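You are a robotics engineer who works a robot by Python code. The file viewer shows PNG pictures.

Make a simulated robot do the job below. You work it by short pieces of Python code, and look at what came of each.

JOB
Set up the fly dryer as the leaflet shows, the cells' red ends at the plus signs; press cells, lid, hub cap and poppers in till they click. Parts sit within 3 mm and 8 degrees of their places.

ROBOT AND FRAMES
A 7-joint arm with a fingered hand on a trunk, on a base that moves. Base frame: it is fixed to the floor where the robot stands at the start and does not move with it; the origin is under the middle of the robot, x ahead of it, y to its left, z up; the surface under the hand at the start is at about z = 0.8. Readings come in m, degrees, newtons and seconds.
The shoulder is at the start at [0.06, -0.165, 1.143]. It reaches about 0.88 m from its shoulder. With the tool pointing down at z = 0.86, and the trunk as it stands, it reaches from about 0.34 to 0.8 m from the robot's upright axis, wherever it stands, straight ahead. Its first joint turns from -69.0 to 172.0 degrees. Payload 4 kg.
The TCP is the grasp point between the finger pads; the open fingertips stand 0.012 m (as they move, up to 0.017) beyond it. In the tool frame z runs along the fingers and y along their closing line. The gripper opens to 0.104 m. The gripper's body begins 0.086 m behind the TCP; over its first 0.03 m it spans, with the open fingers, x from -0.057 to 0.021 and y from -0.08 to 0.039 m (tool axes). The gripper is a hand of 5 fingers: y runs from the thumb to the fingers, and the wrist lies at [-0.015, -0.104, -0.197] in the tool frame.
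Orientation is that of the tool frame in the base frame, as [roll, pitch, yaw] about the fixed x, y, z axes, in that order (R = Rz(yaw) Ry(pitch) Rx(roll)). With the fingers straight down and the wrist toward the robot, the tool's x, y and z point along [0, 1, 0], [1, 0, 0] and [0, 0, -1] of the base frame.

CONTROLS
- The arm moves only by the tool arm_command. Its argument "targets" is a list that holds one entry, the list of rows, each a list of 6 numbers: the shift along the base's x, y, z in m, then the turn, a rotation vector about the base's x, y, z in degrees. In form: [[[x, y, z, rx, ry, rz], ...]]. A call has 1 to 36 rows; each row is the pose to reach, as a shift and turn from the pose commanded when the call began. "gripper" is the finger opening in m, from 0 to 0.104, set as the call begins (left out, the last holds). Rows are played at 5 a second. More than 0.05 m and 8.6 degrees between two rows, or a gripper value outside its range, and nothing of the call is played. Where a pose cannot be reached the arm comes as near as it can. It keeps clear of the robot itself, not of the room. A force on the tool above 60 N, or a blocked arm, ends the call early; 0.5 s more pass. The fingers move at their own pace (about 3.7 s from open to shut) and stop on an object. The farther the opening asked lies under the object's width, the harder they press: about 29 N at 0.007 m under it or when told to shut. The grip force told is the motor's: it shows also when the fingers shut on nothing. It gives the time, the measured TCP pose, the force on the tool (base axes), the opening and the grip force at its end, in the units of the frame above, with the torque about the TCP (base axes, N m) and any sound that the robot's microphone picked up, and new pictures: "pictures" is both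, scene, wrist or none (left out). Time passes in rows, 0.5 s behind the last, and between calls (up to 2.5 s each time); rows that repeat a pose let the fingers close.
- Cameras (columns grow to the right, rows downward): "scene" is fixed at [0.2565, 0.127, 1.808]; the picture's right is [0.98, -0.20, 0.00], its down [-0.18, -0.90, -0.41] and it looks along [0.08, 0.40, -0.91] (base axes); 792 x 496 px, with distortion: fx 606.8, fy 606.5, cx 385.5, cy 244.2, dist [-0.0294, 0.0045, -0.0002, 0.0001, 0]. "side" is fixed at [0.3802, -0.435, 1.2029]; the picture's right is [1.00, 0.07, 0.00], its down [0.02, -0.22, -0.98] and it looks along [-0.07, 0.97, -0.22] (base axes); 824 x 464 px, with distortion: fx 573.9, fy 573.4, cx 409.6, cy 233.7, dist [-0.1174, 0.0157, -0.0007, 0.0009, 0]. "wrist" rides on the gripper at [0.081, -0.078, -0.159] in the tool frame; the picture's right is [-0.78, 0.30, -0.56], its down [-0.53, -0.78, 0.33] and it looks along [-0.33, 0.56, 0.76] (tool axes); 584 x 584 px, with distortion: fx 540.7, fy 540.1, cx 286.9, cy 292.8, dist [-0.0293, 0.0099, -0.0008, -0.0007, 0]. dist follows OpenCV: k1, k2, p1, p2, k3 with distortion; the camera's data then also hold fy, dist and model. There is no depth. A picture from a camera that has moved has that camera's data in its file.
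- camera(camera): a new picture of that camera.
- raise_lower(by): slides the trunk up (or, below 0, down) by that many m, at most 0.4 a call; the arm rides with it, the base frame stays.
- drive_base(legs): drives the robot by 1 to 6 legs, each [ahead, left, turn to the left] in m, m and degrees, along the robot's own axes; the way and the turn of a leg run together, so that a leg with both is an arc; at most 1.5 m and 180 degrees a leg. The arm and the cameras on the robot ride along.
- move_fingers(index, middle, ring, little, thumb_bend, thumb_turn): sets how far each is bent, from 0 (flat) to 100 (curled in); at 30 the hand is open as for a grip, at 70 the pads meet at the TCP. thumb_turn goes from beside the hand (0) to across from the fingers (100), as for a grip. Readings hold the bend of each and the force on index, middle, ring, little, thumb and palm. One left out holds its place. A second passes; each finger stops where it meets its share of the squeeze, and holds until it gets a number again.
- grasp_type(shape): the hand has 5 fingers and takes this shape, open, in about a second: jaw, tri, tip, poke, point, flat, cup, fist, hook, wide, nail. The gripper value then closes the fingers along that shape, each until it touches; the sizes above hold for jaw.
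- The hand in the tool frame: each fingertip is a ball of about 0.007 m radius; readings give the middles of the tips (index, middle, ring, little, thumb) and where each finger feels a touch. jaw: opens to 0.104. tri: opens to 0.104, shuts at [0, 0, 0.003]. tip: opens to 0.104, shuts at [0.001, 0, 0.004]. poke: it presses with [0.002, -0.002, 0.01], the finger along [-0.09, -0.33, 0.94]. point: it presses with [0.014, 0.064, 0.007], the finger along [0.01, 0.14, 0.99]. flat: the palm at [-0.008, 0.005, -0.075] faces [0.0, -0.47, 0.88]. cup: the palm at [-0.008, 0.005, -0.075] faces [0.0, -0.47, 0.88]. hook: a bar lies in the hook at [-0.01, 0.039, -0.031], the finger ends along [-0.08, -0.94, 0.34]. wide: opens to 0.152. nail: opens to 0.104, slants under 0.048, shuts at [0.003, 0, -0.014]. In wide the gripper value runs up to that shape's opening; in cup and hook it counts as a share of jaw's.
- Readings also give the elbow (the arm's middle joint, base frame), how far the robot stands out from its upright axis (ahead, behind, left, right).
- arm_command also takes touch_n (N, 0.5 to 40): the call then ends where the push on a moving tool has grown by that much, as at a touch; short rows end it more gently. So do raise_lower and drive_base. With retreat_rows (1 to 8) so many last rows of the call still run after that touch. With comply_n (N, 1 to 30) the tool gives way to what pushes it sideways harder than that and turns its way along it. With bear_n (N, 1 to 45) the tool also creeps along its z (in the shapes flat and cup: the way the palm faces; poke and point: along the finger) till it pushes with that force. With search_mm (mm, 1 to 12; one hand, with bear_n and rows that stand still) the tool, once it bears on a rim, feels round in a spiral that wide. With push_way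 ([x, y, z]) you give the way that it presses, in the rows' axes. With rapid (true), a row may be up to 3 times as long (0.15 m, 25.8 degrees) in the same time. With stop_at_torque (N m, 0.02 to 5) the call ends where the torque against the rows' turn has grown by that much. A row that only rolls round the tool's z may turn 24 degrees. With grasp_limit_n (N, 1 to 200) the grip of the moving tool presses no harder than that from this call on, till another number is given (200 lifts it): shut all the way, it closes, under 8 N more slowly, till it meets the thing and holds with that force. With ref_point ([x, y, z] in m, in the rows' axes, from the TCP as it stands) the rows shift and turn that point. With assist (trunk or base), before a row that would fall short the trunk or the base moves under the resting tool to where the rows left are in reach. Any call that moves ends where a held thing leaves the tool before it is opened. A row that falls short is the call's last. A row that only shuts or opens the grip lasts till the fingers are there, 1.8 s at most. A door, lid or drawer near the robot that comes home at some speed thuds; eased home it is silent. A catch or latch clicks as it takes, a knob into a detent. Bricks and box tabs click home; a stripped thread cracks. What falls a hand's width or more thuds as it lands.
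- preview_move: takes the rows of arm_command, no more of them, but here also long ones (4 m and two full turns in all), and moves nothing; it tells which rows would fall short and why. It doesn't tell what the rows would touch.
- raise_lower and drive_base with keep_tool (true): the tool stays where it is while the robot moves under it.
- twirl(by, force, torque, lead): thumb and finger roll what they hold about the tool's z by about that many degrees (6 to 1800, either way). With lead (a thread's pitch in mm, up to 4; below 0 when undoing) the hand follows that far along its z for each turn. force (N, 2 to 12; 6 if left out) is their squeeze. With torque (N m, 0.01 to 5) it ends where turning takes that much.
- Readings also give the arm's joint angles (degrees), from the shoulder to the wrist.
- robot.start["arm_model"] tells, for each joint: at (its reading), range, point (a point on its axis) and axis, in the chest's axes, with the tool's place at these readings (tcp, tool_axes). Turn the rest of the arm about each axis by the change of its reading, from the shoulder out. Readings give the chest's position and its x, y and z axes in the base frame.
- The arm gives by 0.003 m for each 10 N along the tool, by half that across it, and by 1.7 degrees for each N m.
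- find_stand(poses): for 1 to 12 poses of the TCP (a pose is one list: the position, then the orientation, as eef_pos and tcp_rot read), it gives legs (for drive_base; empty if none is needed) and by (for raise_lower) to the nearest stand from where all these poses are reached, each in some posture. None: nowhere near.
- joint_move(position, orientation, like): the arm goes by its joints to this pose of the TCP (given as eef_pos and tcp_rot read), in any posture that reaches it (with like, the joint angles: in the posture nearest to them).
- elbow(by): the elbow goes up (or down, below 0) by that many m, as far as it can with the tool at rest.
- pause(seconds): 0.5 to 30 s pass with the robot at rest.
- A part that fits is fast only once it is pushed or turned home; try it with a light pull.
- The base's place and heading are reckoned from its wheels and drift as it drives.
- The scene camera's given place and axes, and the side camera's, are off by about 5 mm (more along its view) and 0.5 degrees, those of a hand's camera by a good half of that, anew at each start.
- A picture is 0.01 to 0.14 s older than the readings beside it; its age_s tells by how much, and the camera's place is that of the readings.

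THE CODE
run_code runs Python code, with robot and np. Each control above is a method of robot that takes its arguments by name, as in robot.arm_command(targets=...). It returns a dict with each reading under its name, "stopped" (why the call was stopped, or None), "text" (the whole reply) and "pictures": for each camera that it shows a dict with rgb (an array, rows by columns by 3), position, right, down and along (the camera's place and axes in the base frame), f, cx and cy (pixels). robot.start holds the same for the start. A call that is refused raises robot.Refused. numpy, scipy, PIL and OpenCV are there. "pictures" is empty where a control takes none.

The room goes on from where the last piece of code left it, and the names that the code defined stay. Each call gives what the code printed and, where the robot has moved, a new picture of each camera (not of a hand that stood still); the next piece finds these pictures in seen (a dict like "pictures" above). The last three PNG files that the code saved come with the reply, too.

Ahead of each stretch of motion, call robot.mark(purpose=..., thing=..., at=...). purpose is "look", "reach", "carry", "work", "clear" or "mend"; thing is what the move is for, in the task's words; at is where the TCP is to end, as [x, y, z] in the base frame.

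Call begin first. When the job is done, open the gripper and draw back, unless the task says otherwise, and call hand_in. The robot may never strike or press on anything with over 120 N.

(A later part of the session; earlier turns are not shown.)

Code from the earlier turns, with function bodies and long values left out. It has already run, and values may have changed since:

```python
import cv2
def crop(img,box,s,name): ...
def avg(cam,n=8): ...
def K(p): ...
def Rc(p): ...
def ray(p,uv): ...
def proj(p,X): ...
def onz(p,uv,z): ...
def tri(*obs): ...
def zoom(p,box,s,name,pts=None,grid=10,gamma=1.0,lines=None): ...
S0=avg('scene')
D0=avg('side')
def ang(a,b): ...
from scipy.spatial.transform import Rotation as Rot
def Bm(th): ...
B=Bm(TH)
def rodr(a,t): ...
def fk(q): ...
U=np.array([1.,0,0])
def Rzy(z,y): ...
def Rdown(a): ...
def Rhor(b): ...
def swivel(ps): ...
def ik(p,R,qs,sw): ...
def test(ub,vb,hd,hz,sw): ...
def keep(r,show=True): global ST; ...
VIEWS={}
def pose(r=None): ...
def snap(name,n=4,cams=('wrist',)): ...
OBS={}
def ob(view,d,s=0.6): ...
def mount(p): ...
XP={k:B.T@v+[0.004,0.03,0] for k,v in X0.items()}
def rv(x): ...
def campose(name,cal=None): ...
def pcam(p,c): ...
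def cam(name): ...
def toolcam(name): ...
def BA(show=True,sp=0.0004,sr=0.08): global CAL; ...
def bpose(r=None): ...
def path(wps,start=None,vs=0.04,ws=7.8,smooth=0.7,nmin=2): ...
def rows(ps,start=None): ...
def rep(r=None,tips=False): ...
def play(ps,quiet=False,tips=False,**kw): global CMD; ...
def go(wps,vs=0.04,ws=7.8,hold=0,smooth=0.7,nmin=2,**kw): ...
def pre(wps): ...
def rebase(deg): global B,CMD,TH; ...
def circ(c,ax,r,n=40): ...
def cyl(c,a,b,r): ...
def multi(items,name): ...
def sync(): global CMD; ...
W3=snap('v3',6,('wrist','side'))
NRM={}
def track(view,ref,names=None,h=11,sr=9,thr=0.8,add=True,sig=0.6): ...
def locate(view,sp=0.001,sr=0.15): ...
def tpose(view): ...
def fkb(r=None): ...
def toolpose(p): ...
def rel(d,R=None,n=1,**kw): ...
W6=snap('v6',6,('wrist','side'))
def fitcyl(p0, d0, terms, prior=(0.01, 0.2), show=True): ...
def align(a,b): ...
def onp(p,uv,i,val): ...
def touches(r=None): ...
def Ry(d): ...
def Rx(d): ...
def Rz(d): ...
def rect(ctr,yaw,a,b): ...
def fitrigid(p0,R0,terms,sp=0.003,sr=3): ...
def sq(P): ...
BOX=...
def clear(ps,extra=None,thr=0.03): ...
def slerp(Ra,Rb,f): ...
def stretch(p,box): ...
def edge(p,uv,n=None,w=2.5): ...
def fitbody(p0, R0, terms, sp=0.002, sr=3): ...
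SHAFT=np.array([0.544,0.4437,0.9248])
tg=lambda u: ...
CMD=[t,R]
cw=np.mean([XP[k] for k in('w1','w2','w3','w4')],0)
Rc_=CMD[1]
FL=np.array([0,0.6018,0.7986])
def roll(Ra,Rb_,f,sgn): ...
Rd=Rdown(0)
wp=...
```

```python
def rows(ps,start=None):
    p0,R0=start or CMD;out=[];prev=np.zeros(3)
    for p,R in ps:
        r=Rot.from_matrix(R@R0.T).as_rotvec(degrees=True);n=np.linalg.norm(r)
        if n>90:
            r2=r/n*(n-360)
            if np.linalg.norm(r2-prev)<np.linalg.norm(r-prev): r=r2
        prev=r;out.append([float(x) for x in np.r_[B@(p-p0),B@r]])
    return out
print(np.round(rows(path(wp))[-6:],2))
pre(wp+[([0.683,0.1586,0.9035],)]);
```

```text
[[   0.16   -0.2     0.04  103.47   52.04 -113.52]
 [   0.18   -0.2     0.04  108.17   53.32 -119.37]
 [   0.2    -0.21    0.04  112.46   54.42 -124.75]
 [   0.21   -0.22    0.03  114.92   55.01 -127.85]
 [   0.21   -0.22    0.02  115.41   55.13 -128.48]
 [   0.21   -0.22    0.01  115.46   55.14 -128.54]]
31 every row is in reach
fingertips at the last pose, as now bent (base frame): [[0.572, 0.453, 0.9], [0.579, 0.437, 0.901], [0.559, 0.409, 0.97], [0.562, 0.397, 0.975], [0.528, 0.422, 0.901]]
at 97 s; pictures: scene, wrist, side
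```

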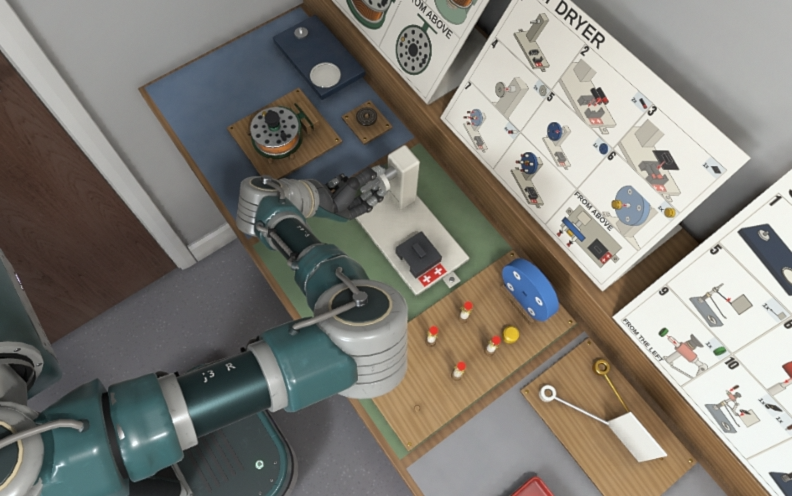

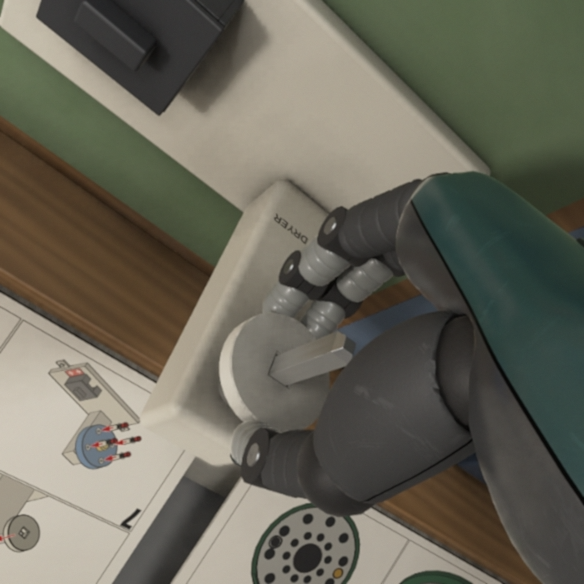

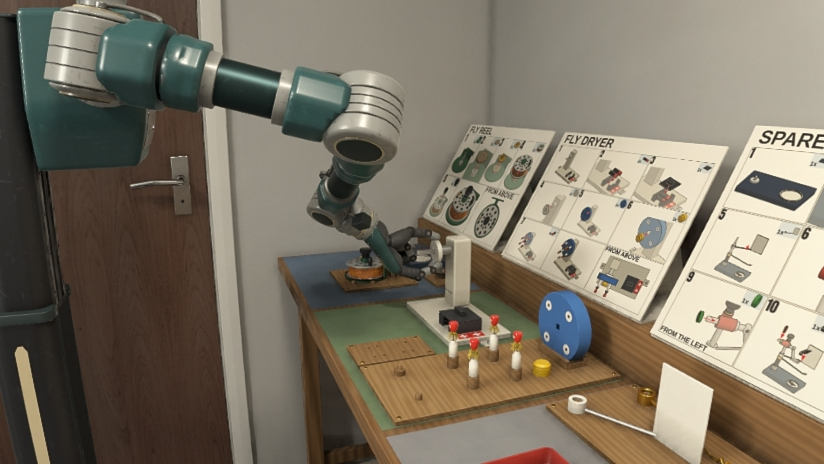

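```python
robot.mark(purpose='clear',thing='washer',at=(B@[0.52,0.44,0.93]).tolist())
rel([0,0,0],n=2,gripper=0.054,quiet=True);print(ST['finger_gap'],ST['finger forces'])
go([(CMD[0]+[-0.05,0,0],None,0.02),([0.52,0.441,0.928],roll(Rc_,Rd,0.04,1))],quiet=True)
robot.mark(purpose='reach',thing='wheel',at=(B@[0.683,0.1586,0.9035]).tolist())
wp=[([0.50,0.41,0.95],roll(Rc_,Rd,0.2,1)),([0.56,0.3,0.975],roll(Rc_,Rd,0.6,1)),([0.68,0.16,0.965],Rd),([0.683,0.1586,0.94],None,0.015)]
go(wp,gripper=0.038,hold=1,tips=True)
W31=snap('v31',6,('wrist','side','scene'));c=cam('v31_wrist')
cw=np.array([0.6715,0.1586,0.863])
zoom(W31,(0,150,584,584),2.3,'a.png',grid=20,gamma=0.8,pts=proj(c,list(XP.values())),lines=cyl(c,cw,cw+0.023*U,0.055))
cd=cam('D');cs=cam('S');a_,b_=SHAFT+0.036*U,SHAFT+0.044*U
multi([(VIEWS['v31_side'],(405,225,475,275),10,dict(lines=cyl(cd,a_,b_,0.022))),(VIEWS['v31_scene'],(350,150,420,205),9,dict(lines=cyl(cs,a_,b_,0.022)))],'b.png')
```

```text
0.0536 [0.0, 0.0, 0.0, 0.0, 0.0, 0.0]
t 105.0 p [0.6833 0.1577 0.9394] dev mm [ 0.3 -0.9 -0.6] deg [-0.2   0.6   0.05] F [-0.3  0.1  0. ] T [0.02 0.02 0.  ]
   gap 0.0366 grip 0.1 tri ff [0.0, 0.0, 0.0, 0.0, 0.0, 0.1] q [55.7, 37.9, -51.5, 71.9, 44.3, -62.0, 26.0] elb [0.28 0.04 1.12] base [-0.1888, 0.3556, 24.9] 1.2674
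   bend [55.0, 55.0, 95.0, 96.0, 57.0, 100.0] tips [[0.0083, 0.026, 0.0038], [-0.0089, 0.0266, 0.0051], [-0.0248, -0.007, -0.0562], [-0.0372, -0.0083, -0.0626], [-0.0005, -0.0262, 0.0029]]
   >> joints allow a turn about the tool's z of: [100.0, -70.0]
at 105 s; pictures: scene, wrist, side, a.png, b.png
```

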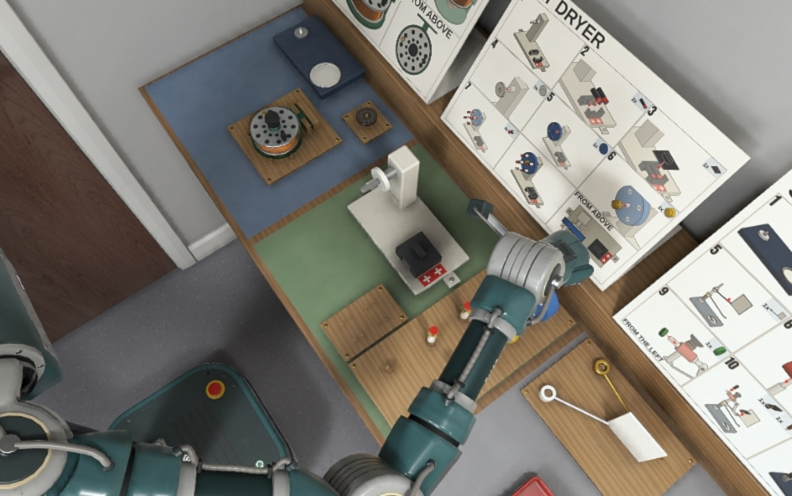

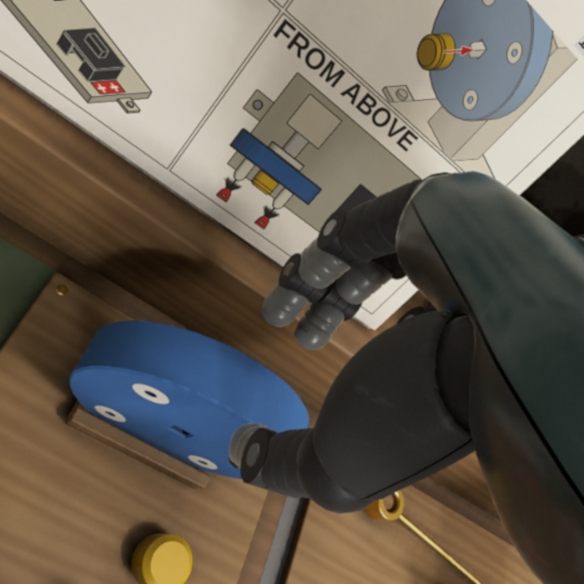

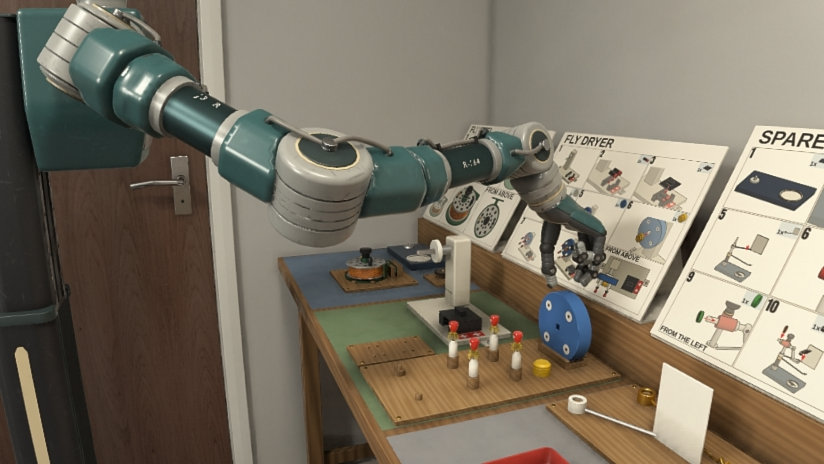

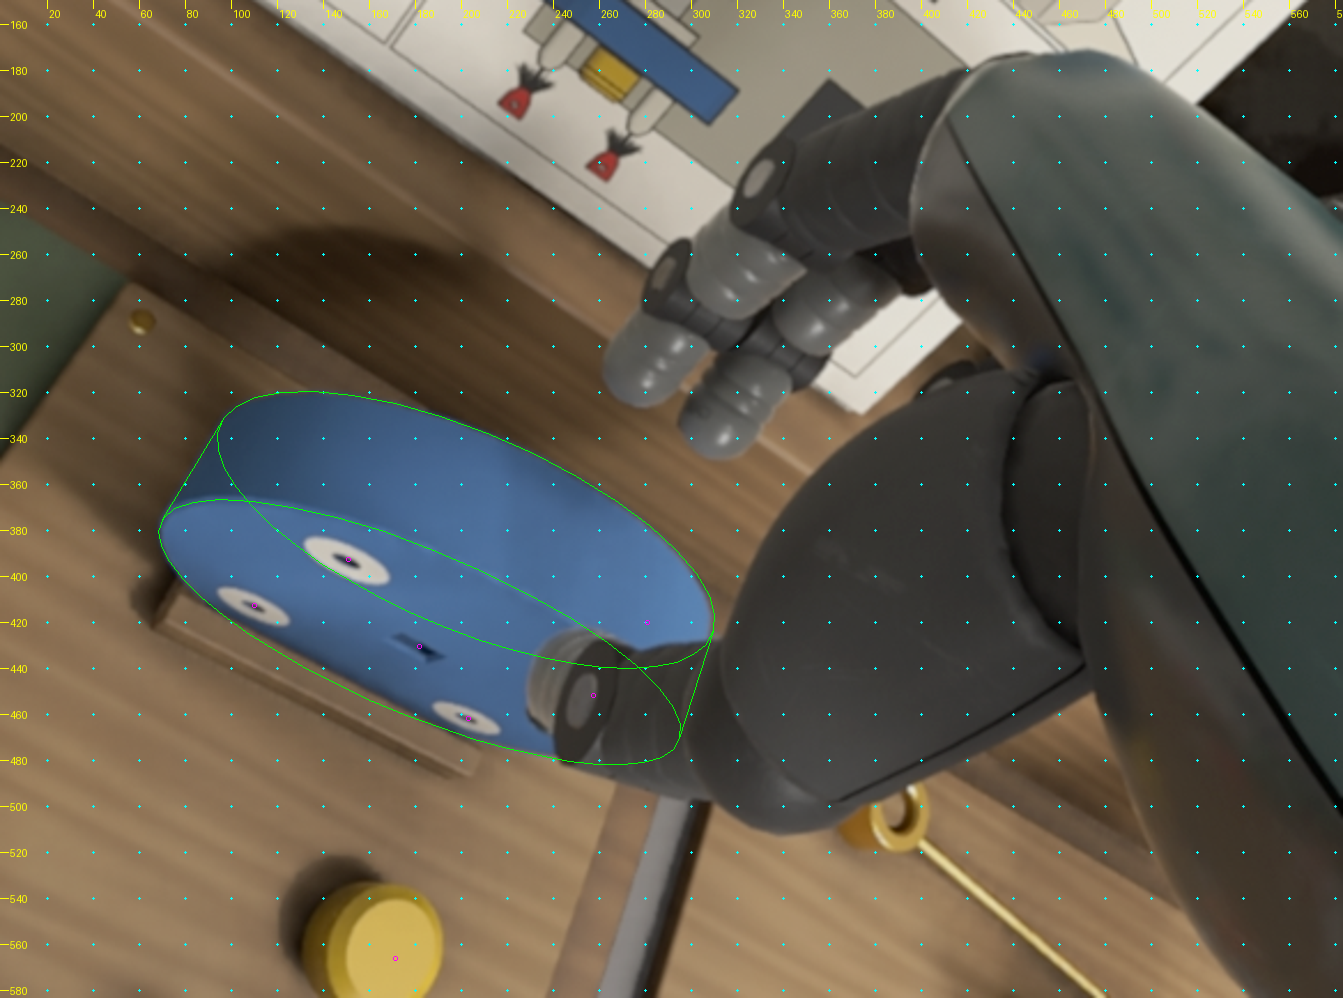

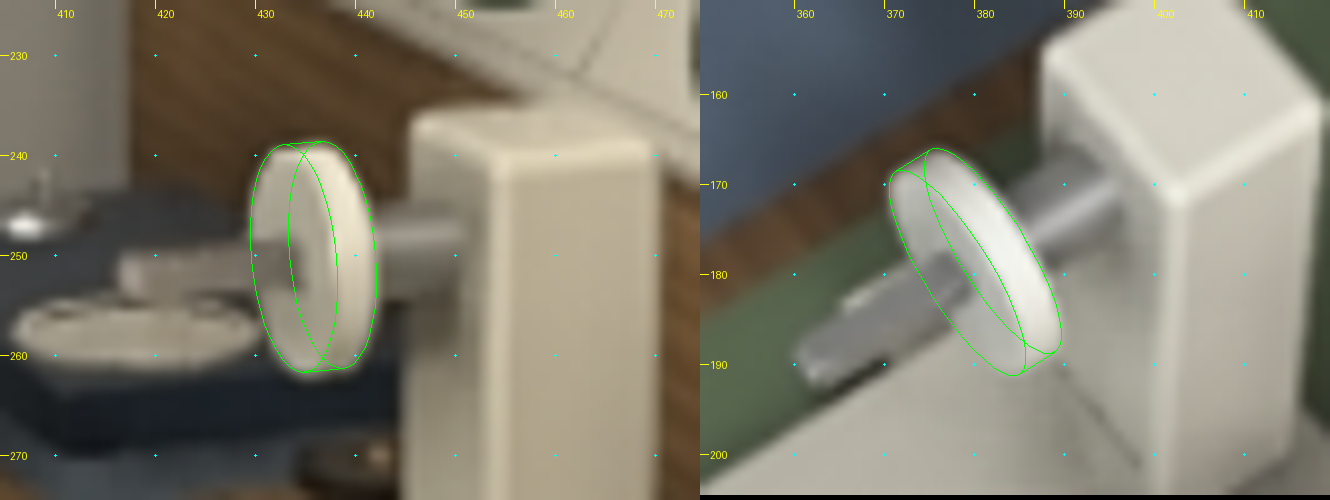

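```python
from scipy import ndimage as ndi
def ring(p,uv,h=None,ch=0):
    h=h or (30 if p['cam']=='wrist' else 9);x0,y0=max(int(uv[0])-h,0),max(int(uv[1])-h,0);k=4
    I=cv2.resize(p['rgb'][y0:y0+2*h+1,x0:x0+2*h+1].astype(np.float32)@np.float32([0.3,0.59,0.11]),None,fx=k,fy=k,interpolation=cv2.INTER_CUBIC)
    cy,cx=(uv[1]-y0+0.5)*k,(uv[0]-x0+0.5)*k;yy,xx=np.indices(I.shape);near=np.hypot(yy-cy,xx-cx)<h*k*0.45
    thr=(np.percentile(I[near],92)+np.median(I[~near]))/2;lab,n=ndi.label(I>thr);l=np.bincount(lab[near&(lab>0)]).argmax()
    m=ndi.binary_fill_holes(lab==l);y,x=ndi.center_of_mass(m);return np.array([(x+0.5)/k-0.5+x0,(y+0.5)/k-0.5+y0])
for k in('w1','w3','w4'):
    q=ring(W31,proj(c,XP[k])[0],h=22);print(k,q,q-proj(c,XP[k])[0])
    if np.abs(q-proj(c,XP[k])[0]).max()<2.5: ob('v31_wrist',{k:q},0.6)
ob('v31_wrist',{'b4':(61,289.2)},0.7);ob('S',{'b4':(511.8,254)},0.4)
BA(show=False);print([(k,XP[k]) for k in('w1','w2','w3','w4','shaft','b4')])
cw=np.mean([XP[k] for k in('w1','w2','w3','w4')],0);print(cw)
CMD=list(tpose('v31_wrist'));print(CMD[0])
pg=np.array([cw[0]+0.0118,cw[1]-0.0003,0.904])
go([(pg+[0,0,0.015],Rd,0.01),(pg,)],vs=0.006,touch_n=4,gripper=0.034)
if not ST['stopped']:
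    rel([0,0,0],n=5,gripper=0.01,grasp_limit_n=12,tips=True)
W32=snap('v32',6,('wrist','side'))
zoom(W31,(190,0,584,240),3.4,'a.png',grid=0)
```

```text
w1 [150.2843 393.4381] [-0.9344  0.536 ]
w3 [109.9445 413.0368] [-0.3013  0.322 ]
w4 [202.5528 461.7537] [-0.6929 -0.1397]
[('w1', array([0.6709, 0.1859, 0.8905])), ('w2', array([0.6711, 0.1318, 0.8903])), ('w3', array([0.671 , 0.1858, 0.8366])), ('w4', array([0.6711, 0.1318, 0.8364])), ('shaft', array([0.5445, 0.4439, 0.9251])), ('b4', array([0.7249, 0.2357, 0.8079]))]
[0.671  0.1588 0.8635]
[0.6836 0.158  0.94  ]
t 107.0 p [0.682  0.1586 0.905 ] dev mm [-0.8  0.   1. ] deg [ 0.4  -0.2   0.15] F [-0.4  0.8  0.7] T [ 0.02 -0.01  0.03]
   gap 0.0337 grip 0.2 tri ff [0.1, 0.0, 0.0, 0.0, 0.1, 0.1] q [53.0, 37.3, -52.7, 69.5, 43.4, -56.4, 26.5] elb [0.27 0.04 1.11] base [-0.1888, 0.3556, 24.9] 1.2679
   >> joints allow a turn about the tool's z of: [90.0, -60.0]
t 108.5 p [0.6824 0.1591 0.9045] dev mm [-0.4  0.5  0.5] deg [ 0.4  -0.2   0.15] F [-0.2 -0.5  0.7] T [ 0.02  0.01 -0.01]
   gap 0.0212 grip 12.0 tri ff [5.2, 5.3, 0.0, 0.0, 10.3, 0.1] q [53.0, 37.2, -52.7, 69.5, 43.3, -56.4, 26.7] elb [0.27 0.04 1.11] base [-0.1888, 0.3556, 24.9] 1.2679
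   bend [62.0, 62.0, 100.0, 100.0, 62.0, 100.0] tips [[0.0095, 0.0182, 0.0037], [-0.0091, 0.0183, 0.0024], [-0.0248, -0.0062, -0.0643], [-0.0371, -0.0074, -0.0691], [-0.0004, -0.0164, 0.0013]]
   >> mean force: [-0.12, -0.06, 0.27]
   >> touch: [[0.009, 0.0132, 0.0042], [-0.0096, 0.013, 0.0037], -, -, [-0.0003, -0.0109, 0.0029]]
   >> joints allow a turn about the tool's z of: [90.0, -60.0]
at 109 s; pictures: scene, wrist, side, a.png
```

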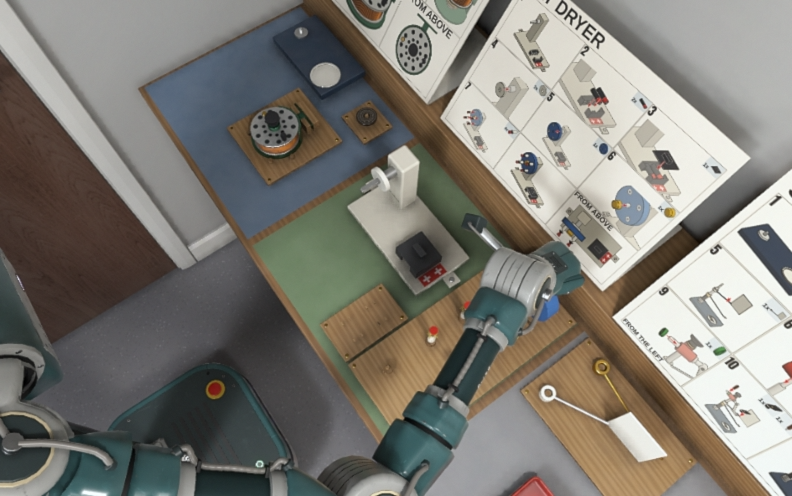

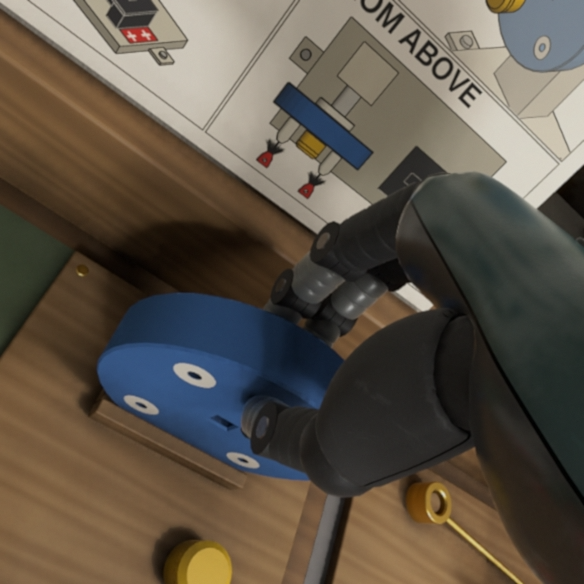

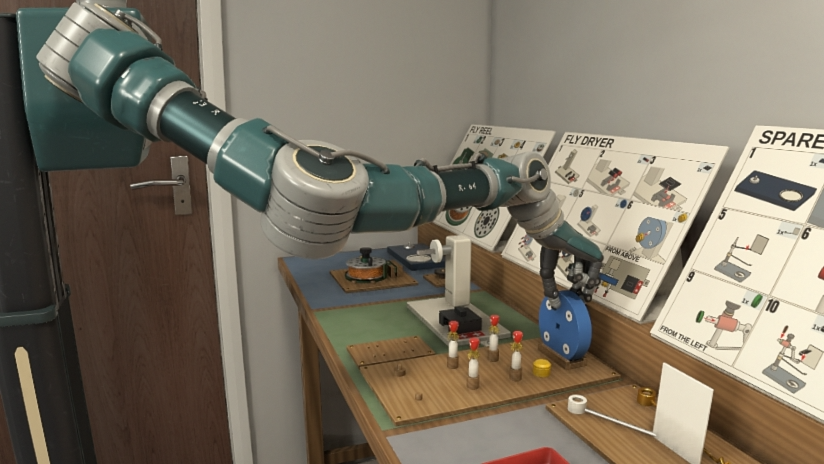

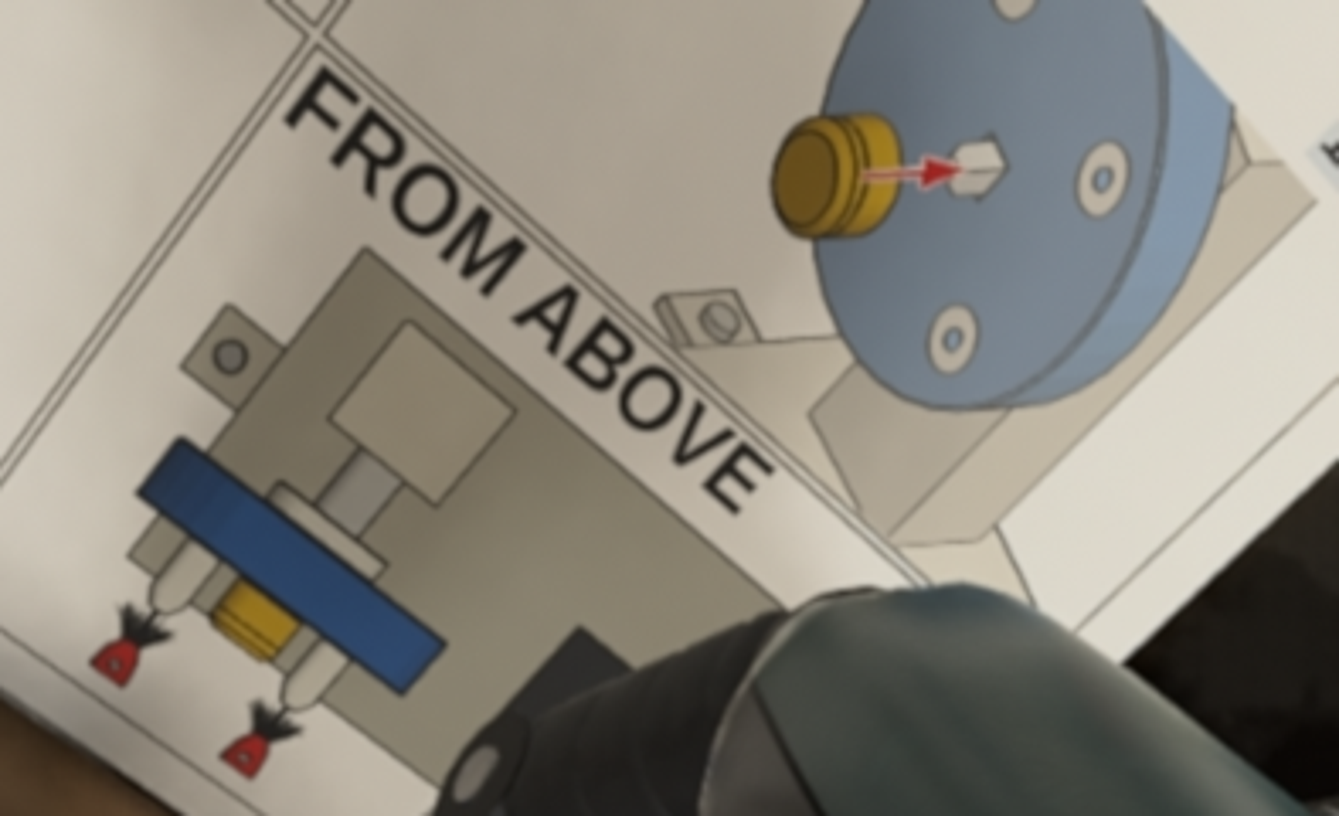

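```python
track('v32_wrist','v31_wrist',names=['b4']);c=cam('v32_wrist')
for k in('w1','w3','w4'):
    q=ring(W32,proj(c,XP[k])[0],h=26);print(k,q,q-proj(c,XP[k])[0]);ob('v32_wrist',{k:q},1.2)
locate('v32_wrist');t,R=tpose('v32_wrist');CMD=[t,R]
pt_=R.T@(cw-t);print(t,pt_)   # front face centre in the tool
tg=lambda u:np.array([u,0.4438,0.925])-Rd@pt_
wp=[(t+[0,0,0.025],None,0.01),(t+[0,0.01,0.095],Rd,0.03),([0.52,0.37,0.995],),(tg(0.495),None,0.025),(tg(0.508),None,0.012)]
ex=[[0.045*np.cos(a),0,0.041+0.045*np.sin(a),0.014] for a in np.linspace(0,2*np.pi,17)]+[[0,0,0.041,0.012]]
BOX['wheel']=[0.664,0.703,0.115,0.203,0.8,0.825];BOX['washer']=[0.58,0.588,0.421,0.466,0.902,0.948]
clear(path(wp),ex);pre(wp+[(tg(0.56),)]);
```

```text
b4 [-0.   0.3] 0.97; 
w1 [194.0253 374.8523] [ 2.0902 -0.922 ]
w3 [140.7606 404.3595] [1.2579 1.4412]
w4 [242.7222 459.7489] [2.1855 2.117 ]
v32_wrist true-read [ 0.35  0.27 -1.1  -0.   -0.09 -0.05] n 4 rms 0.74
[0.683  0.1596 0.903 ] [-0.001  -0.0122  0.0395]
clearance (m,row,sphere): {'table': (-0.0019, 0, 25), 'wheel': (-0.014, 0, 24), 'rail': (0.0211, 0, 1), 'shaft': (0.0108, 17, 38), 'washer': (0.0257, 17, 3)} rows 18
19 every row is in reach
fingertips at the last pose, as now bent (base frame): [[0.342, 0.66, 0.962], [0.349, 0.644, 0.963], [0.334, 0.619, 1.03], [0.338, 0.609, 1.035], [0.315, 0.637, 0.964]]
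at 109 s; pictures: scene, wrist, side
```

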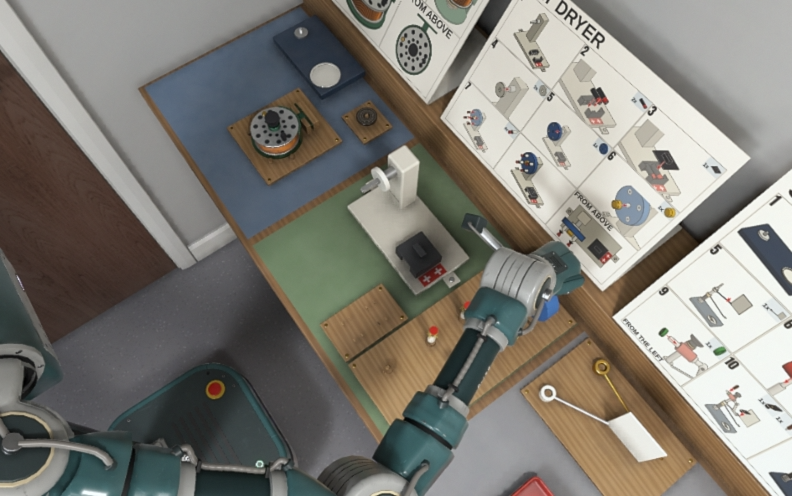

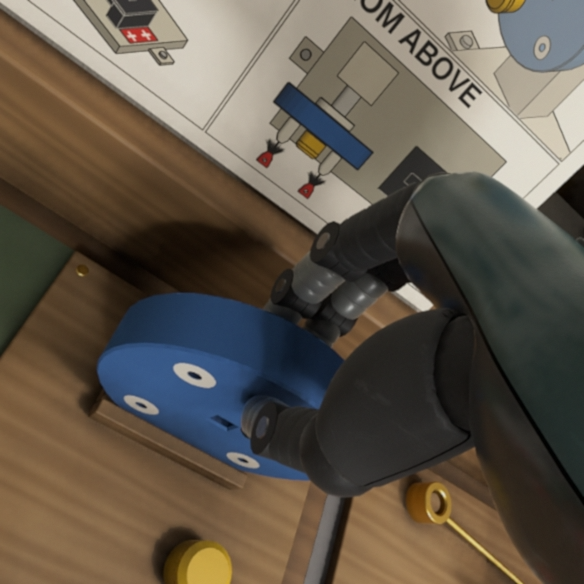

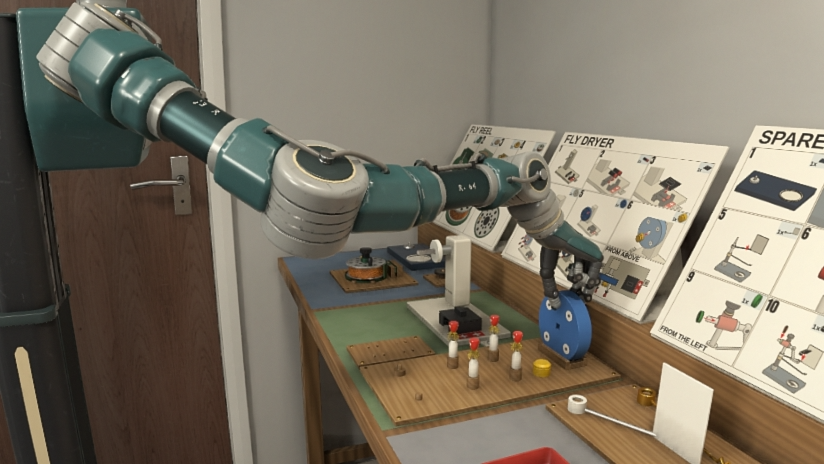

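```python
for k in('w1','w3','w4'): OBS.pop(('v32_wrist',k))
robot.mark(purpose='carry',thing='wheel',at=(B@tg(0.557)).tolist())
go(wp,vs=0.035,hold=1,tips=True)
W33=snap('v33',8,('wrist','side','scene'));c=cam('v33_wrist');t,R=tpose('v33_wrist')
WM={'w1':(0,0.027,0.027),'w2':(0,-0.027,0.027),'w3':(0,0.027,-0.027),'w4':(0,-0.027,-0.027)}
Q=[t+R@pt_+m for m in np.array(list(WM.values()))]
zoom(W33,(0,100,420,520),3.1,'a.png',grid=20,gamma=0.8,pts=proj(c,list(XP.values())+Q))
multi([(VIEWS['v33_side'],(375,200,455,300),8,dict(pts=proj(cam('D'),Q))),(VIEWS['v33_scene'],(310,150,400,250),8,dict(pts=proj(cam('S'),Q)))],'b.png')
```

```text
t 112.6 p [0.5192 0.4433 0.9663] dev mm [-1.  -1.6  1.8] deg [-0.    0.2   0.05] F [ 0.  -0.1 -0.2] T [ 0.01 -0.02  0.01]
   gap 0.0216 grip 12.5 tri ff [5.3, 5.2, 0.0, 0.1, 10.6, 0.0] q [53.2, 19.1, -65.3, 105.5, 22.9, -94.3, 66.1] elb [0.31 0.14 1.08] base [-0.1888, 0.3556, 24.9] 1.2675
   bend [62.0, 62.0, 100.0, 100.0, 62.0, 100.0] tips [[0.0095, 0.0182, 0.0037], [-0.0091, 0.0183, 0.0024], [-0.0249, -0.0055, -0.065], [-0.0364, -0.006, -0.07], [-0.0004, -0.0164, 0.0013]]
   >> touch: [[0.0095, 0.0135, 0.0041], [-0.0088, 0.0129, 0.0032], -, -, [0.0004, -0.0113, 0.0029]]
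   >> joints allow a turn about the tool's z of: [110.0, -220.0]
at 113 s; pictures: scene, wrist, side, a.png, b.png
```

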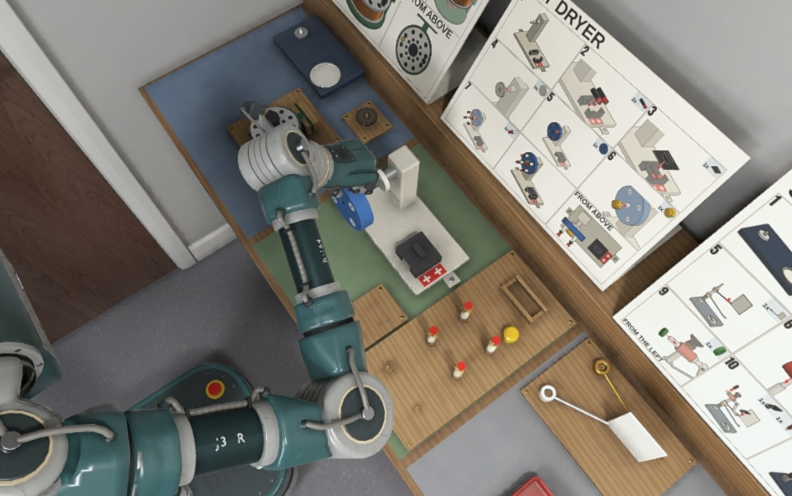

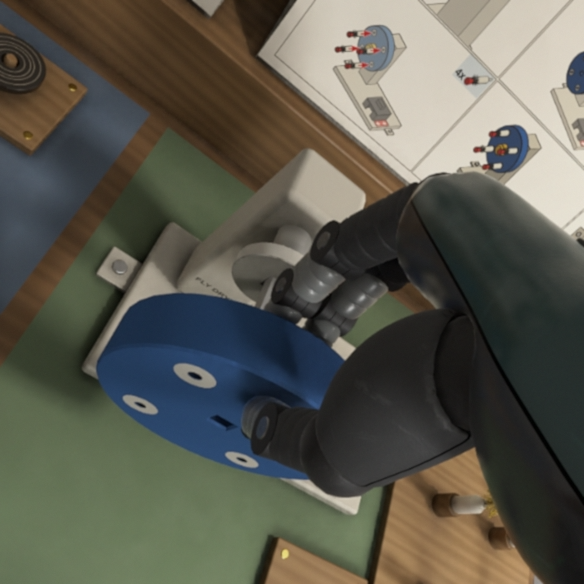

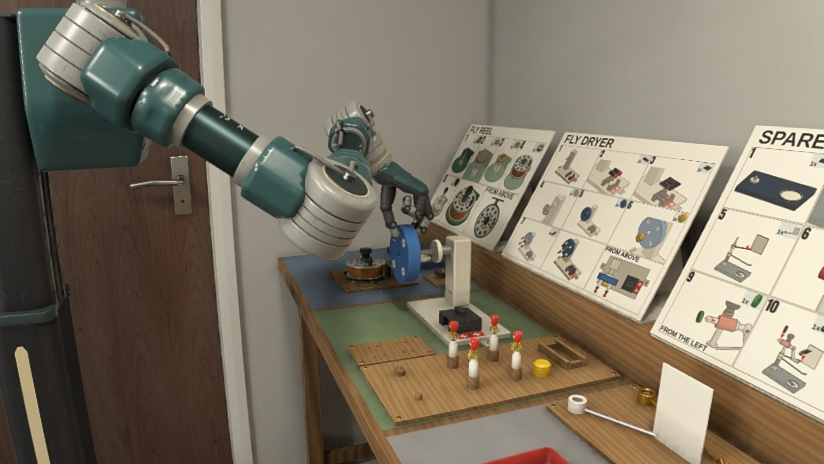

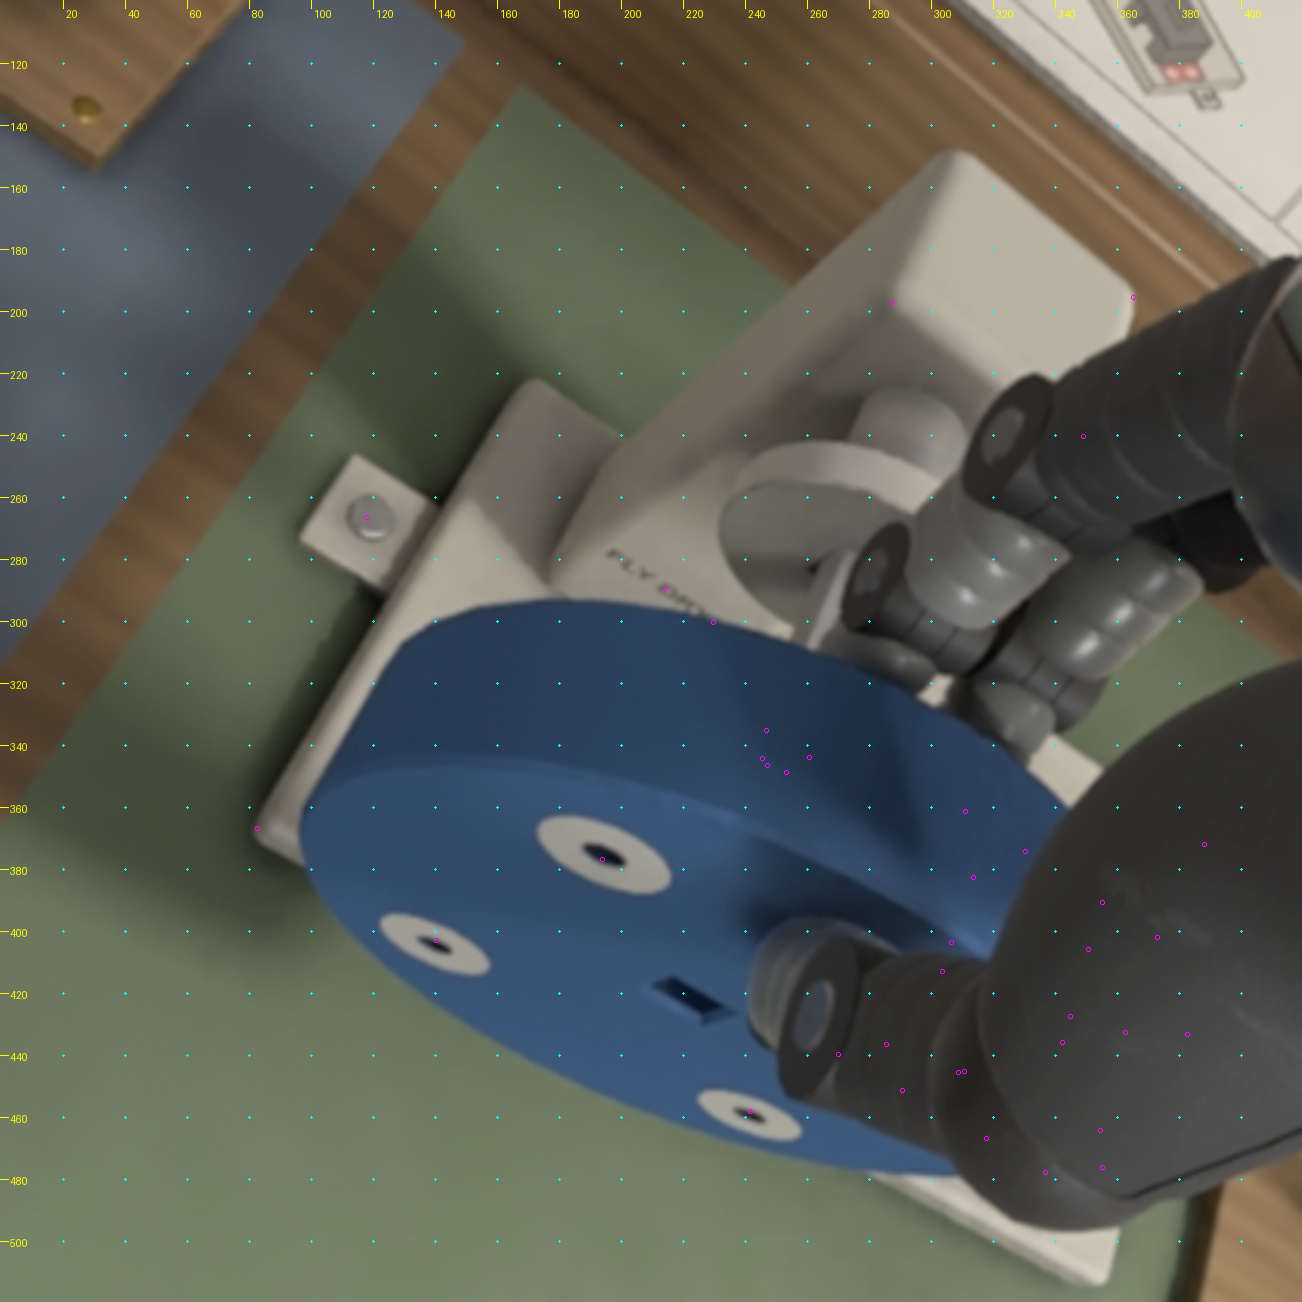

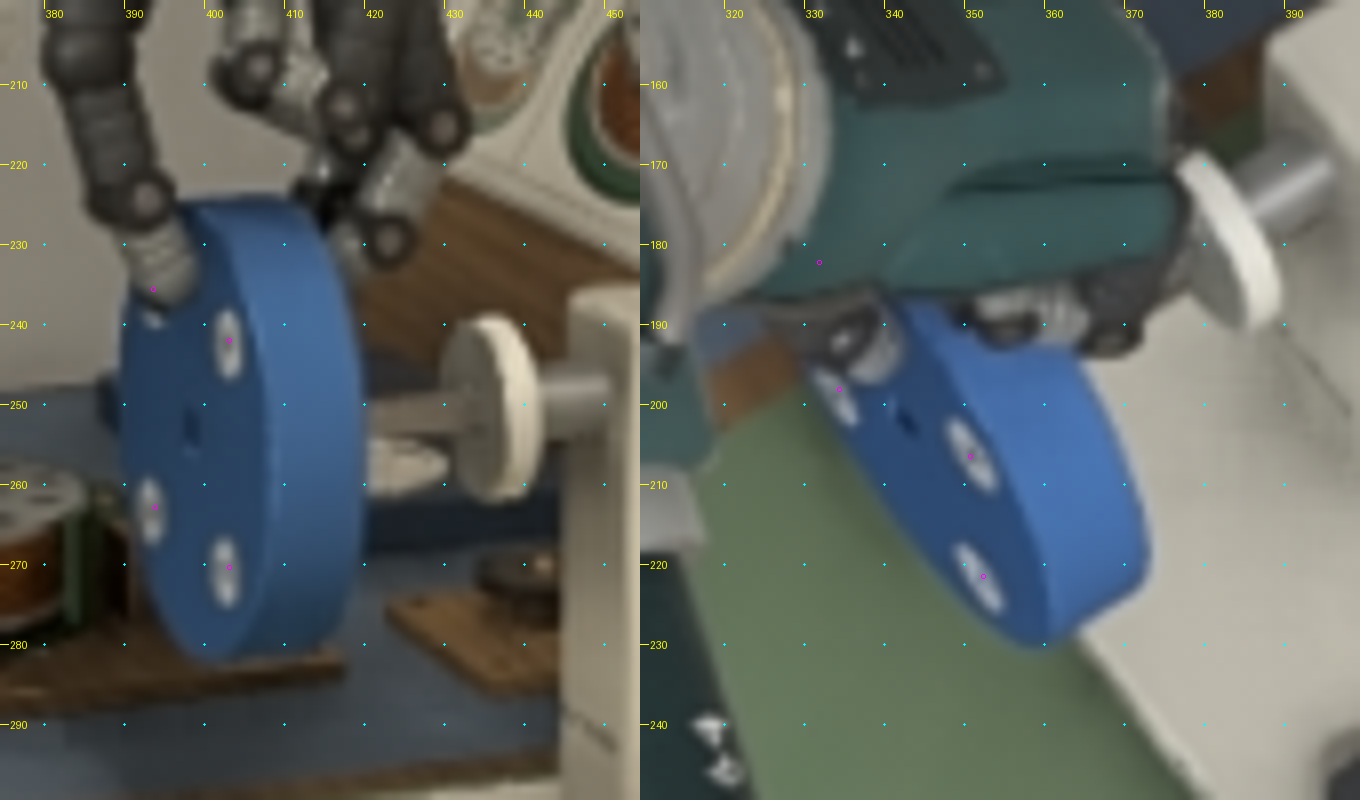

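```python
ob('v33_wrist',{'tabL':(119.3,266.3)},0.7);track('v33_wrist','v2_wrist',names=['s2','tabL'],thr=0.6,h=9)
ob('v33_wrist',{'r1':(27.4,134.6)},0.7);ob('S',{'r1':(364.4,138.2)},0.4)
if ('v33_wrist','s2') not in OBS: print(proj(c,XP['s2']))
locate('v33_wrist');c=cam('v33_wrist');cd=cam('v33_side');cs=cam('v33_scene');t,R=tpose('v33_wrist')
T=[]
for cc,ks,h,sg in((c,('w1','w3','w4'),26,0.6),(cd,('w2','w3','w4'),6,0.3),(cs,('w2','w4'),6,0.3)):
    for k in ks:
        p0=proj(cc,t+R@pt_+WM[k])[0];q=ring(cc,p0,h=h);print(cc['cam'],k,q,q-p0);T.append(('pt',cc,WM[k],q,sg))
pF,RF=fitbody(t+R@pt_,np.eye(3),T)
print('back hole',pF+RF@[0.023,0,0],'shaft',XP['shaft'])
zoom(W33,(250,520,320,584),8,'a.png',pts=proj(c,XP['s2']))
zoom(W33,(320,0,584,200),5,'b.png',grid=0)
```

```text
tabL [1.3 0.2] 0.78; 
[[283.0602 553.0056]]
v33_wrist true-read [-0.22  0.57 -0.15  0.03  0.02  0.02] n 1 rms 0.15
wrist w1 [194.5971 375.0689] [ 0.6418 -1.8054]
wrist w3 [139.7821 404.2108] [-0.637   1.2454]
wrist w4 [241.4183 459.258 ] [-0.177  1.21 ]
side w2 [403.1829 242.6151] [0.2396 0.5823]
side w3 [393.375  263.3884] [-0.3106  0.4752]
side w4 [402.6688 271.0703] [-0.3236  0.6747]
scene w2 [351.0184 206.4329] [0.5562 0.0605]
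scene w4 [351.9793 221.8089] [-0.1097  0.4433]
fit [0.5073 0.4427 0.9261] d [ 0.27 -0.24 -0.83 -0.07  1.39 -0.17] sd [0.16 0.15 0.28 0.24 0.29 0.3 ] 
res [-0.1  0.3  0.3  0.1 -0.9  0.3  0.8 -0.5  0.7  0.   0.4 -0.7 -0.1 -0.  -0.   0.1]
back hole [0.5303 0.4427 0.9255] shaft [0.5445 0.4439 0.9251]
at 113 s; pictures: a.png, b.png
```

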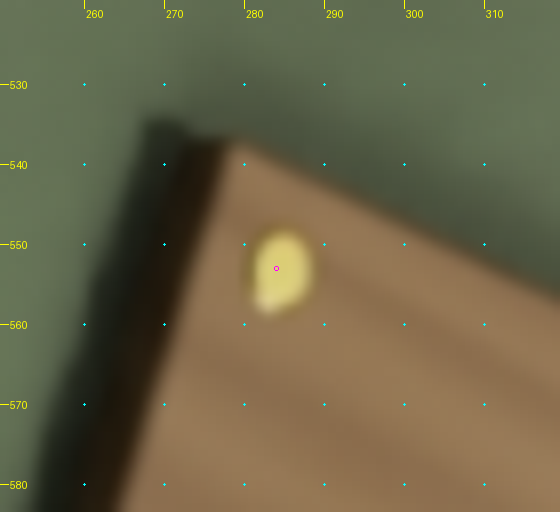

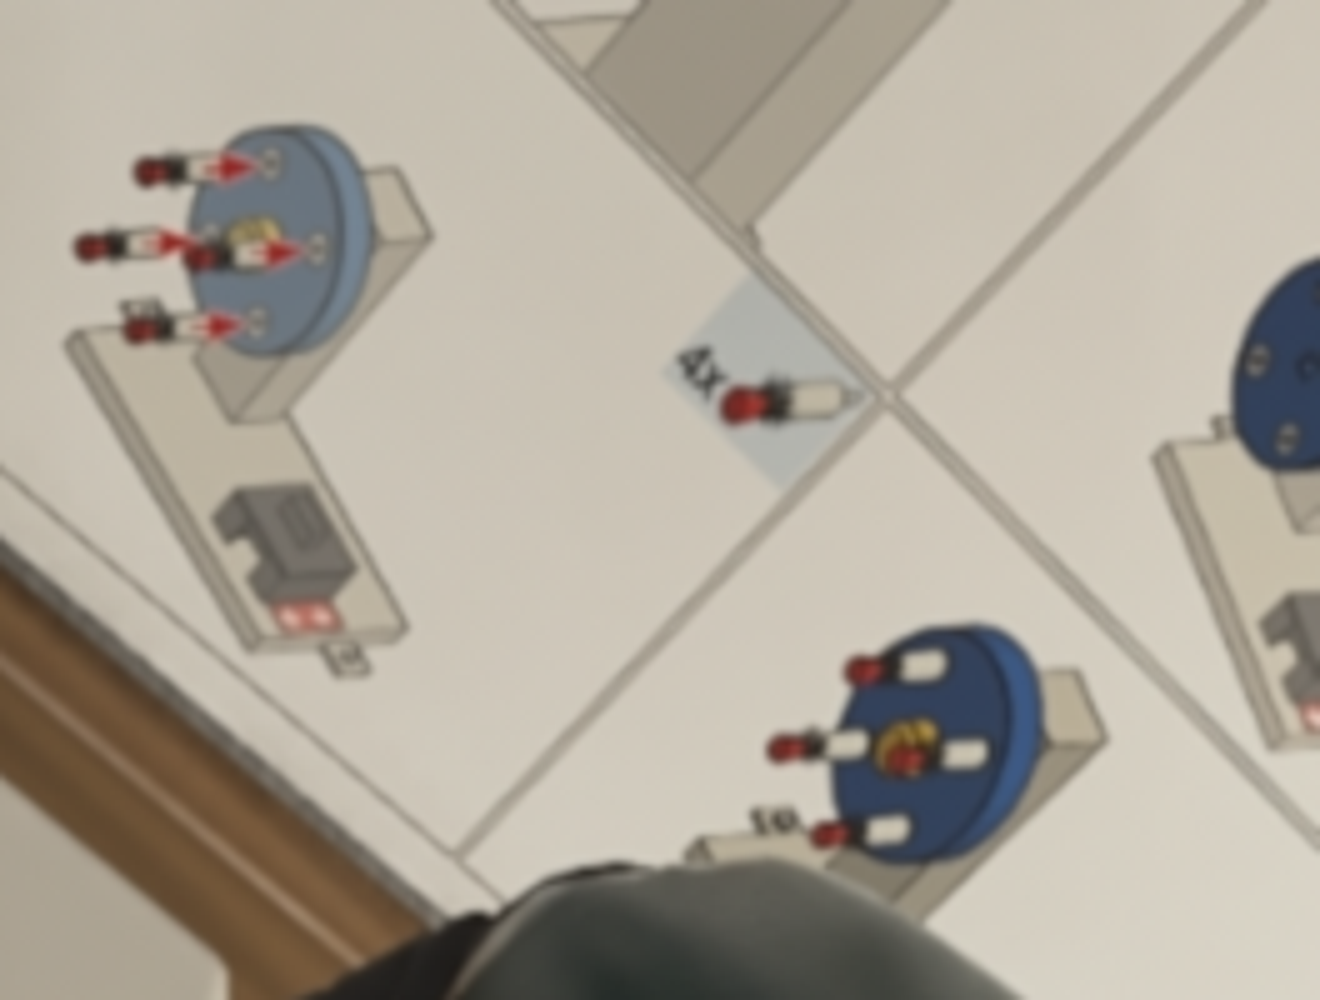

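```python
ob('v33_wrist',{'s2':(284.7,553.3)},0.7)
CMD=[t,R];pt_=R.T@(pF-t);Rn=RF.T@R
tg=lambda u:np.array([u,0.4438,0.925])-Rn@pt_
go([(tg(0.517),Rn),(tg(0.560),Rn)],vs=0.004,touch_n=4.5,tips=True)
W34=snap('v34',6,('wrist','side','scene'))
track('v34_wrist','v33_wrist',names=['tabL']);locate('v34_wrist');t,R=tpose('v34_wrist');print(t+R@pt_)
multi([(W34,(80,220,380,500),2.4,dict(grid=20)),(VIEWS['v34_side'],(395,210,475,295),8,{})],'a.png')
```

```text
t 116.4 p [0.568  0.4461 0.9659] dev mm [-3.   1.   0.3] deg [-0.28 -0.13 -0.08] F [-2.7  0.2 -1.2] T [ 0.05  0.05 -0.05]
   gap 0.0212 grip 11.9 tri ff [4.5, 4.3, 0.0, 0.0, 11.3, 0.0] q [55.4, 16.8, -64.3, 95.8, 22.6, -88.3, 62.0] elb [0.32 0.15 1.08] base [-0.1888, 0.3556, 24.9] 1.2675
   bend [63.0, 63.0, 100.0, 100.0, 62.0, 100.0] tips [[0.008, 0.0165, 0.0042], [-0.0082, 0.017, 0.0026], [-0.0249, -0.0055, -0.065], [-0.0364, -0.006, -0.07], [0.0002, -0.0178, 0.0034]]
   >> touch: [[0.009, 0.0122, 0.0026], [-0.01, 0.0122, 0.0033], -, -, [-0.0004, -0.0126, 0.0034]]
   >> joints allow a turn about the tool's z of: [50.0, -160.0]
   >> stopped in row 15: the force on the tool changed by as much as was asked; the commanded pose now lies on the row's line, as far along as the tool got
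STOPPED stopped in row 15: the force on the tool changed by as much as was asked; the commanded pose now lies on the row's line, as far along as the tool got

Traceback (most recent call last):
  File "code71", line 7, in <module>
    track('v34_wrist','v33_wrist',names=['tabL']);locate('v34_wrist');t,R=tpose('v34_wrist');print(t+R@pt_)
                                                  ~~~~~~^^^^^^^^^^^^^
  File "code18", line 27, in locate
    r=least_squares(f,np.zeros(6),x_scale=0.001,loss='soft_l1');f(r.x);print(view,'true-read',np.round(r.x*[1e3,1e3,1e3,57.3,57.3,57.3],2),'n',len(L),'rms %.2f'%np.sqrt(np.mean(r.fun[:-6]**2)))
  File "code18", line 26, in f
    CAL['views'][view]=d;c,R=campose(view);return np.r_[((pcam(VIEWS[view],(X-c)@R.T)-uv)/s[:,None]).ravel(),d/([sp]*3+[np.radians(sr)]*3)]
                                                                            ~^~
ValueError: operands could not be broadcast together with shapes (0,) (3,)
at 116 s; pictures: scene, wrist, side
```

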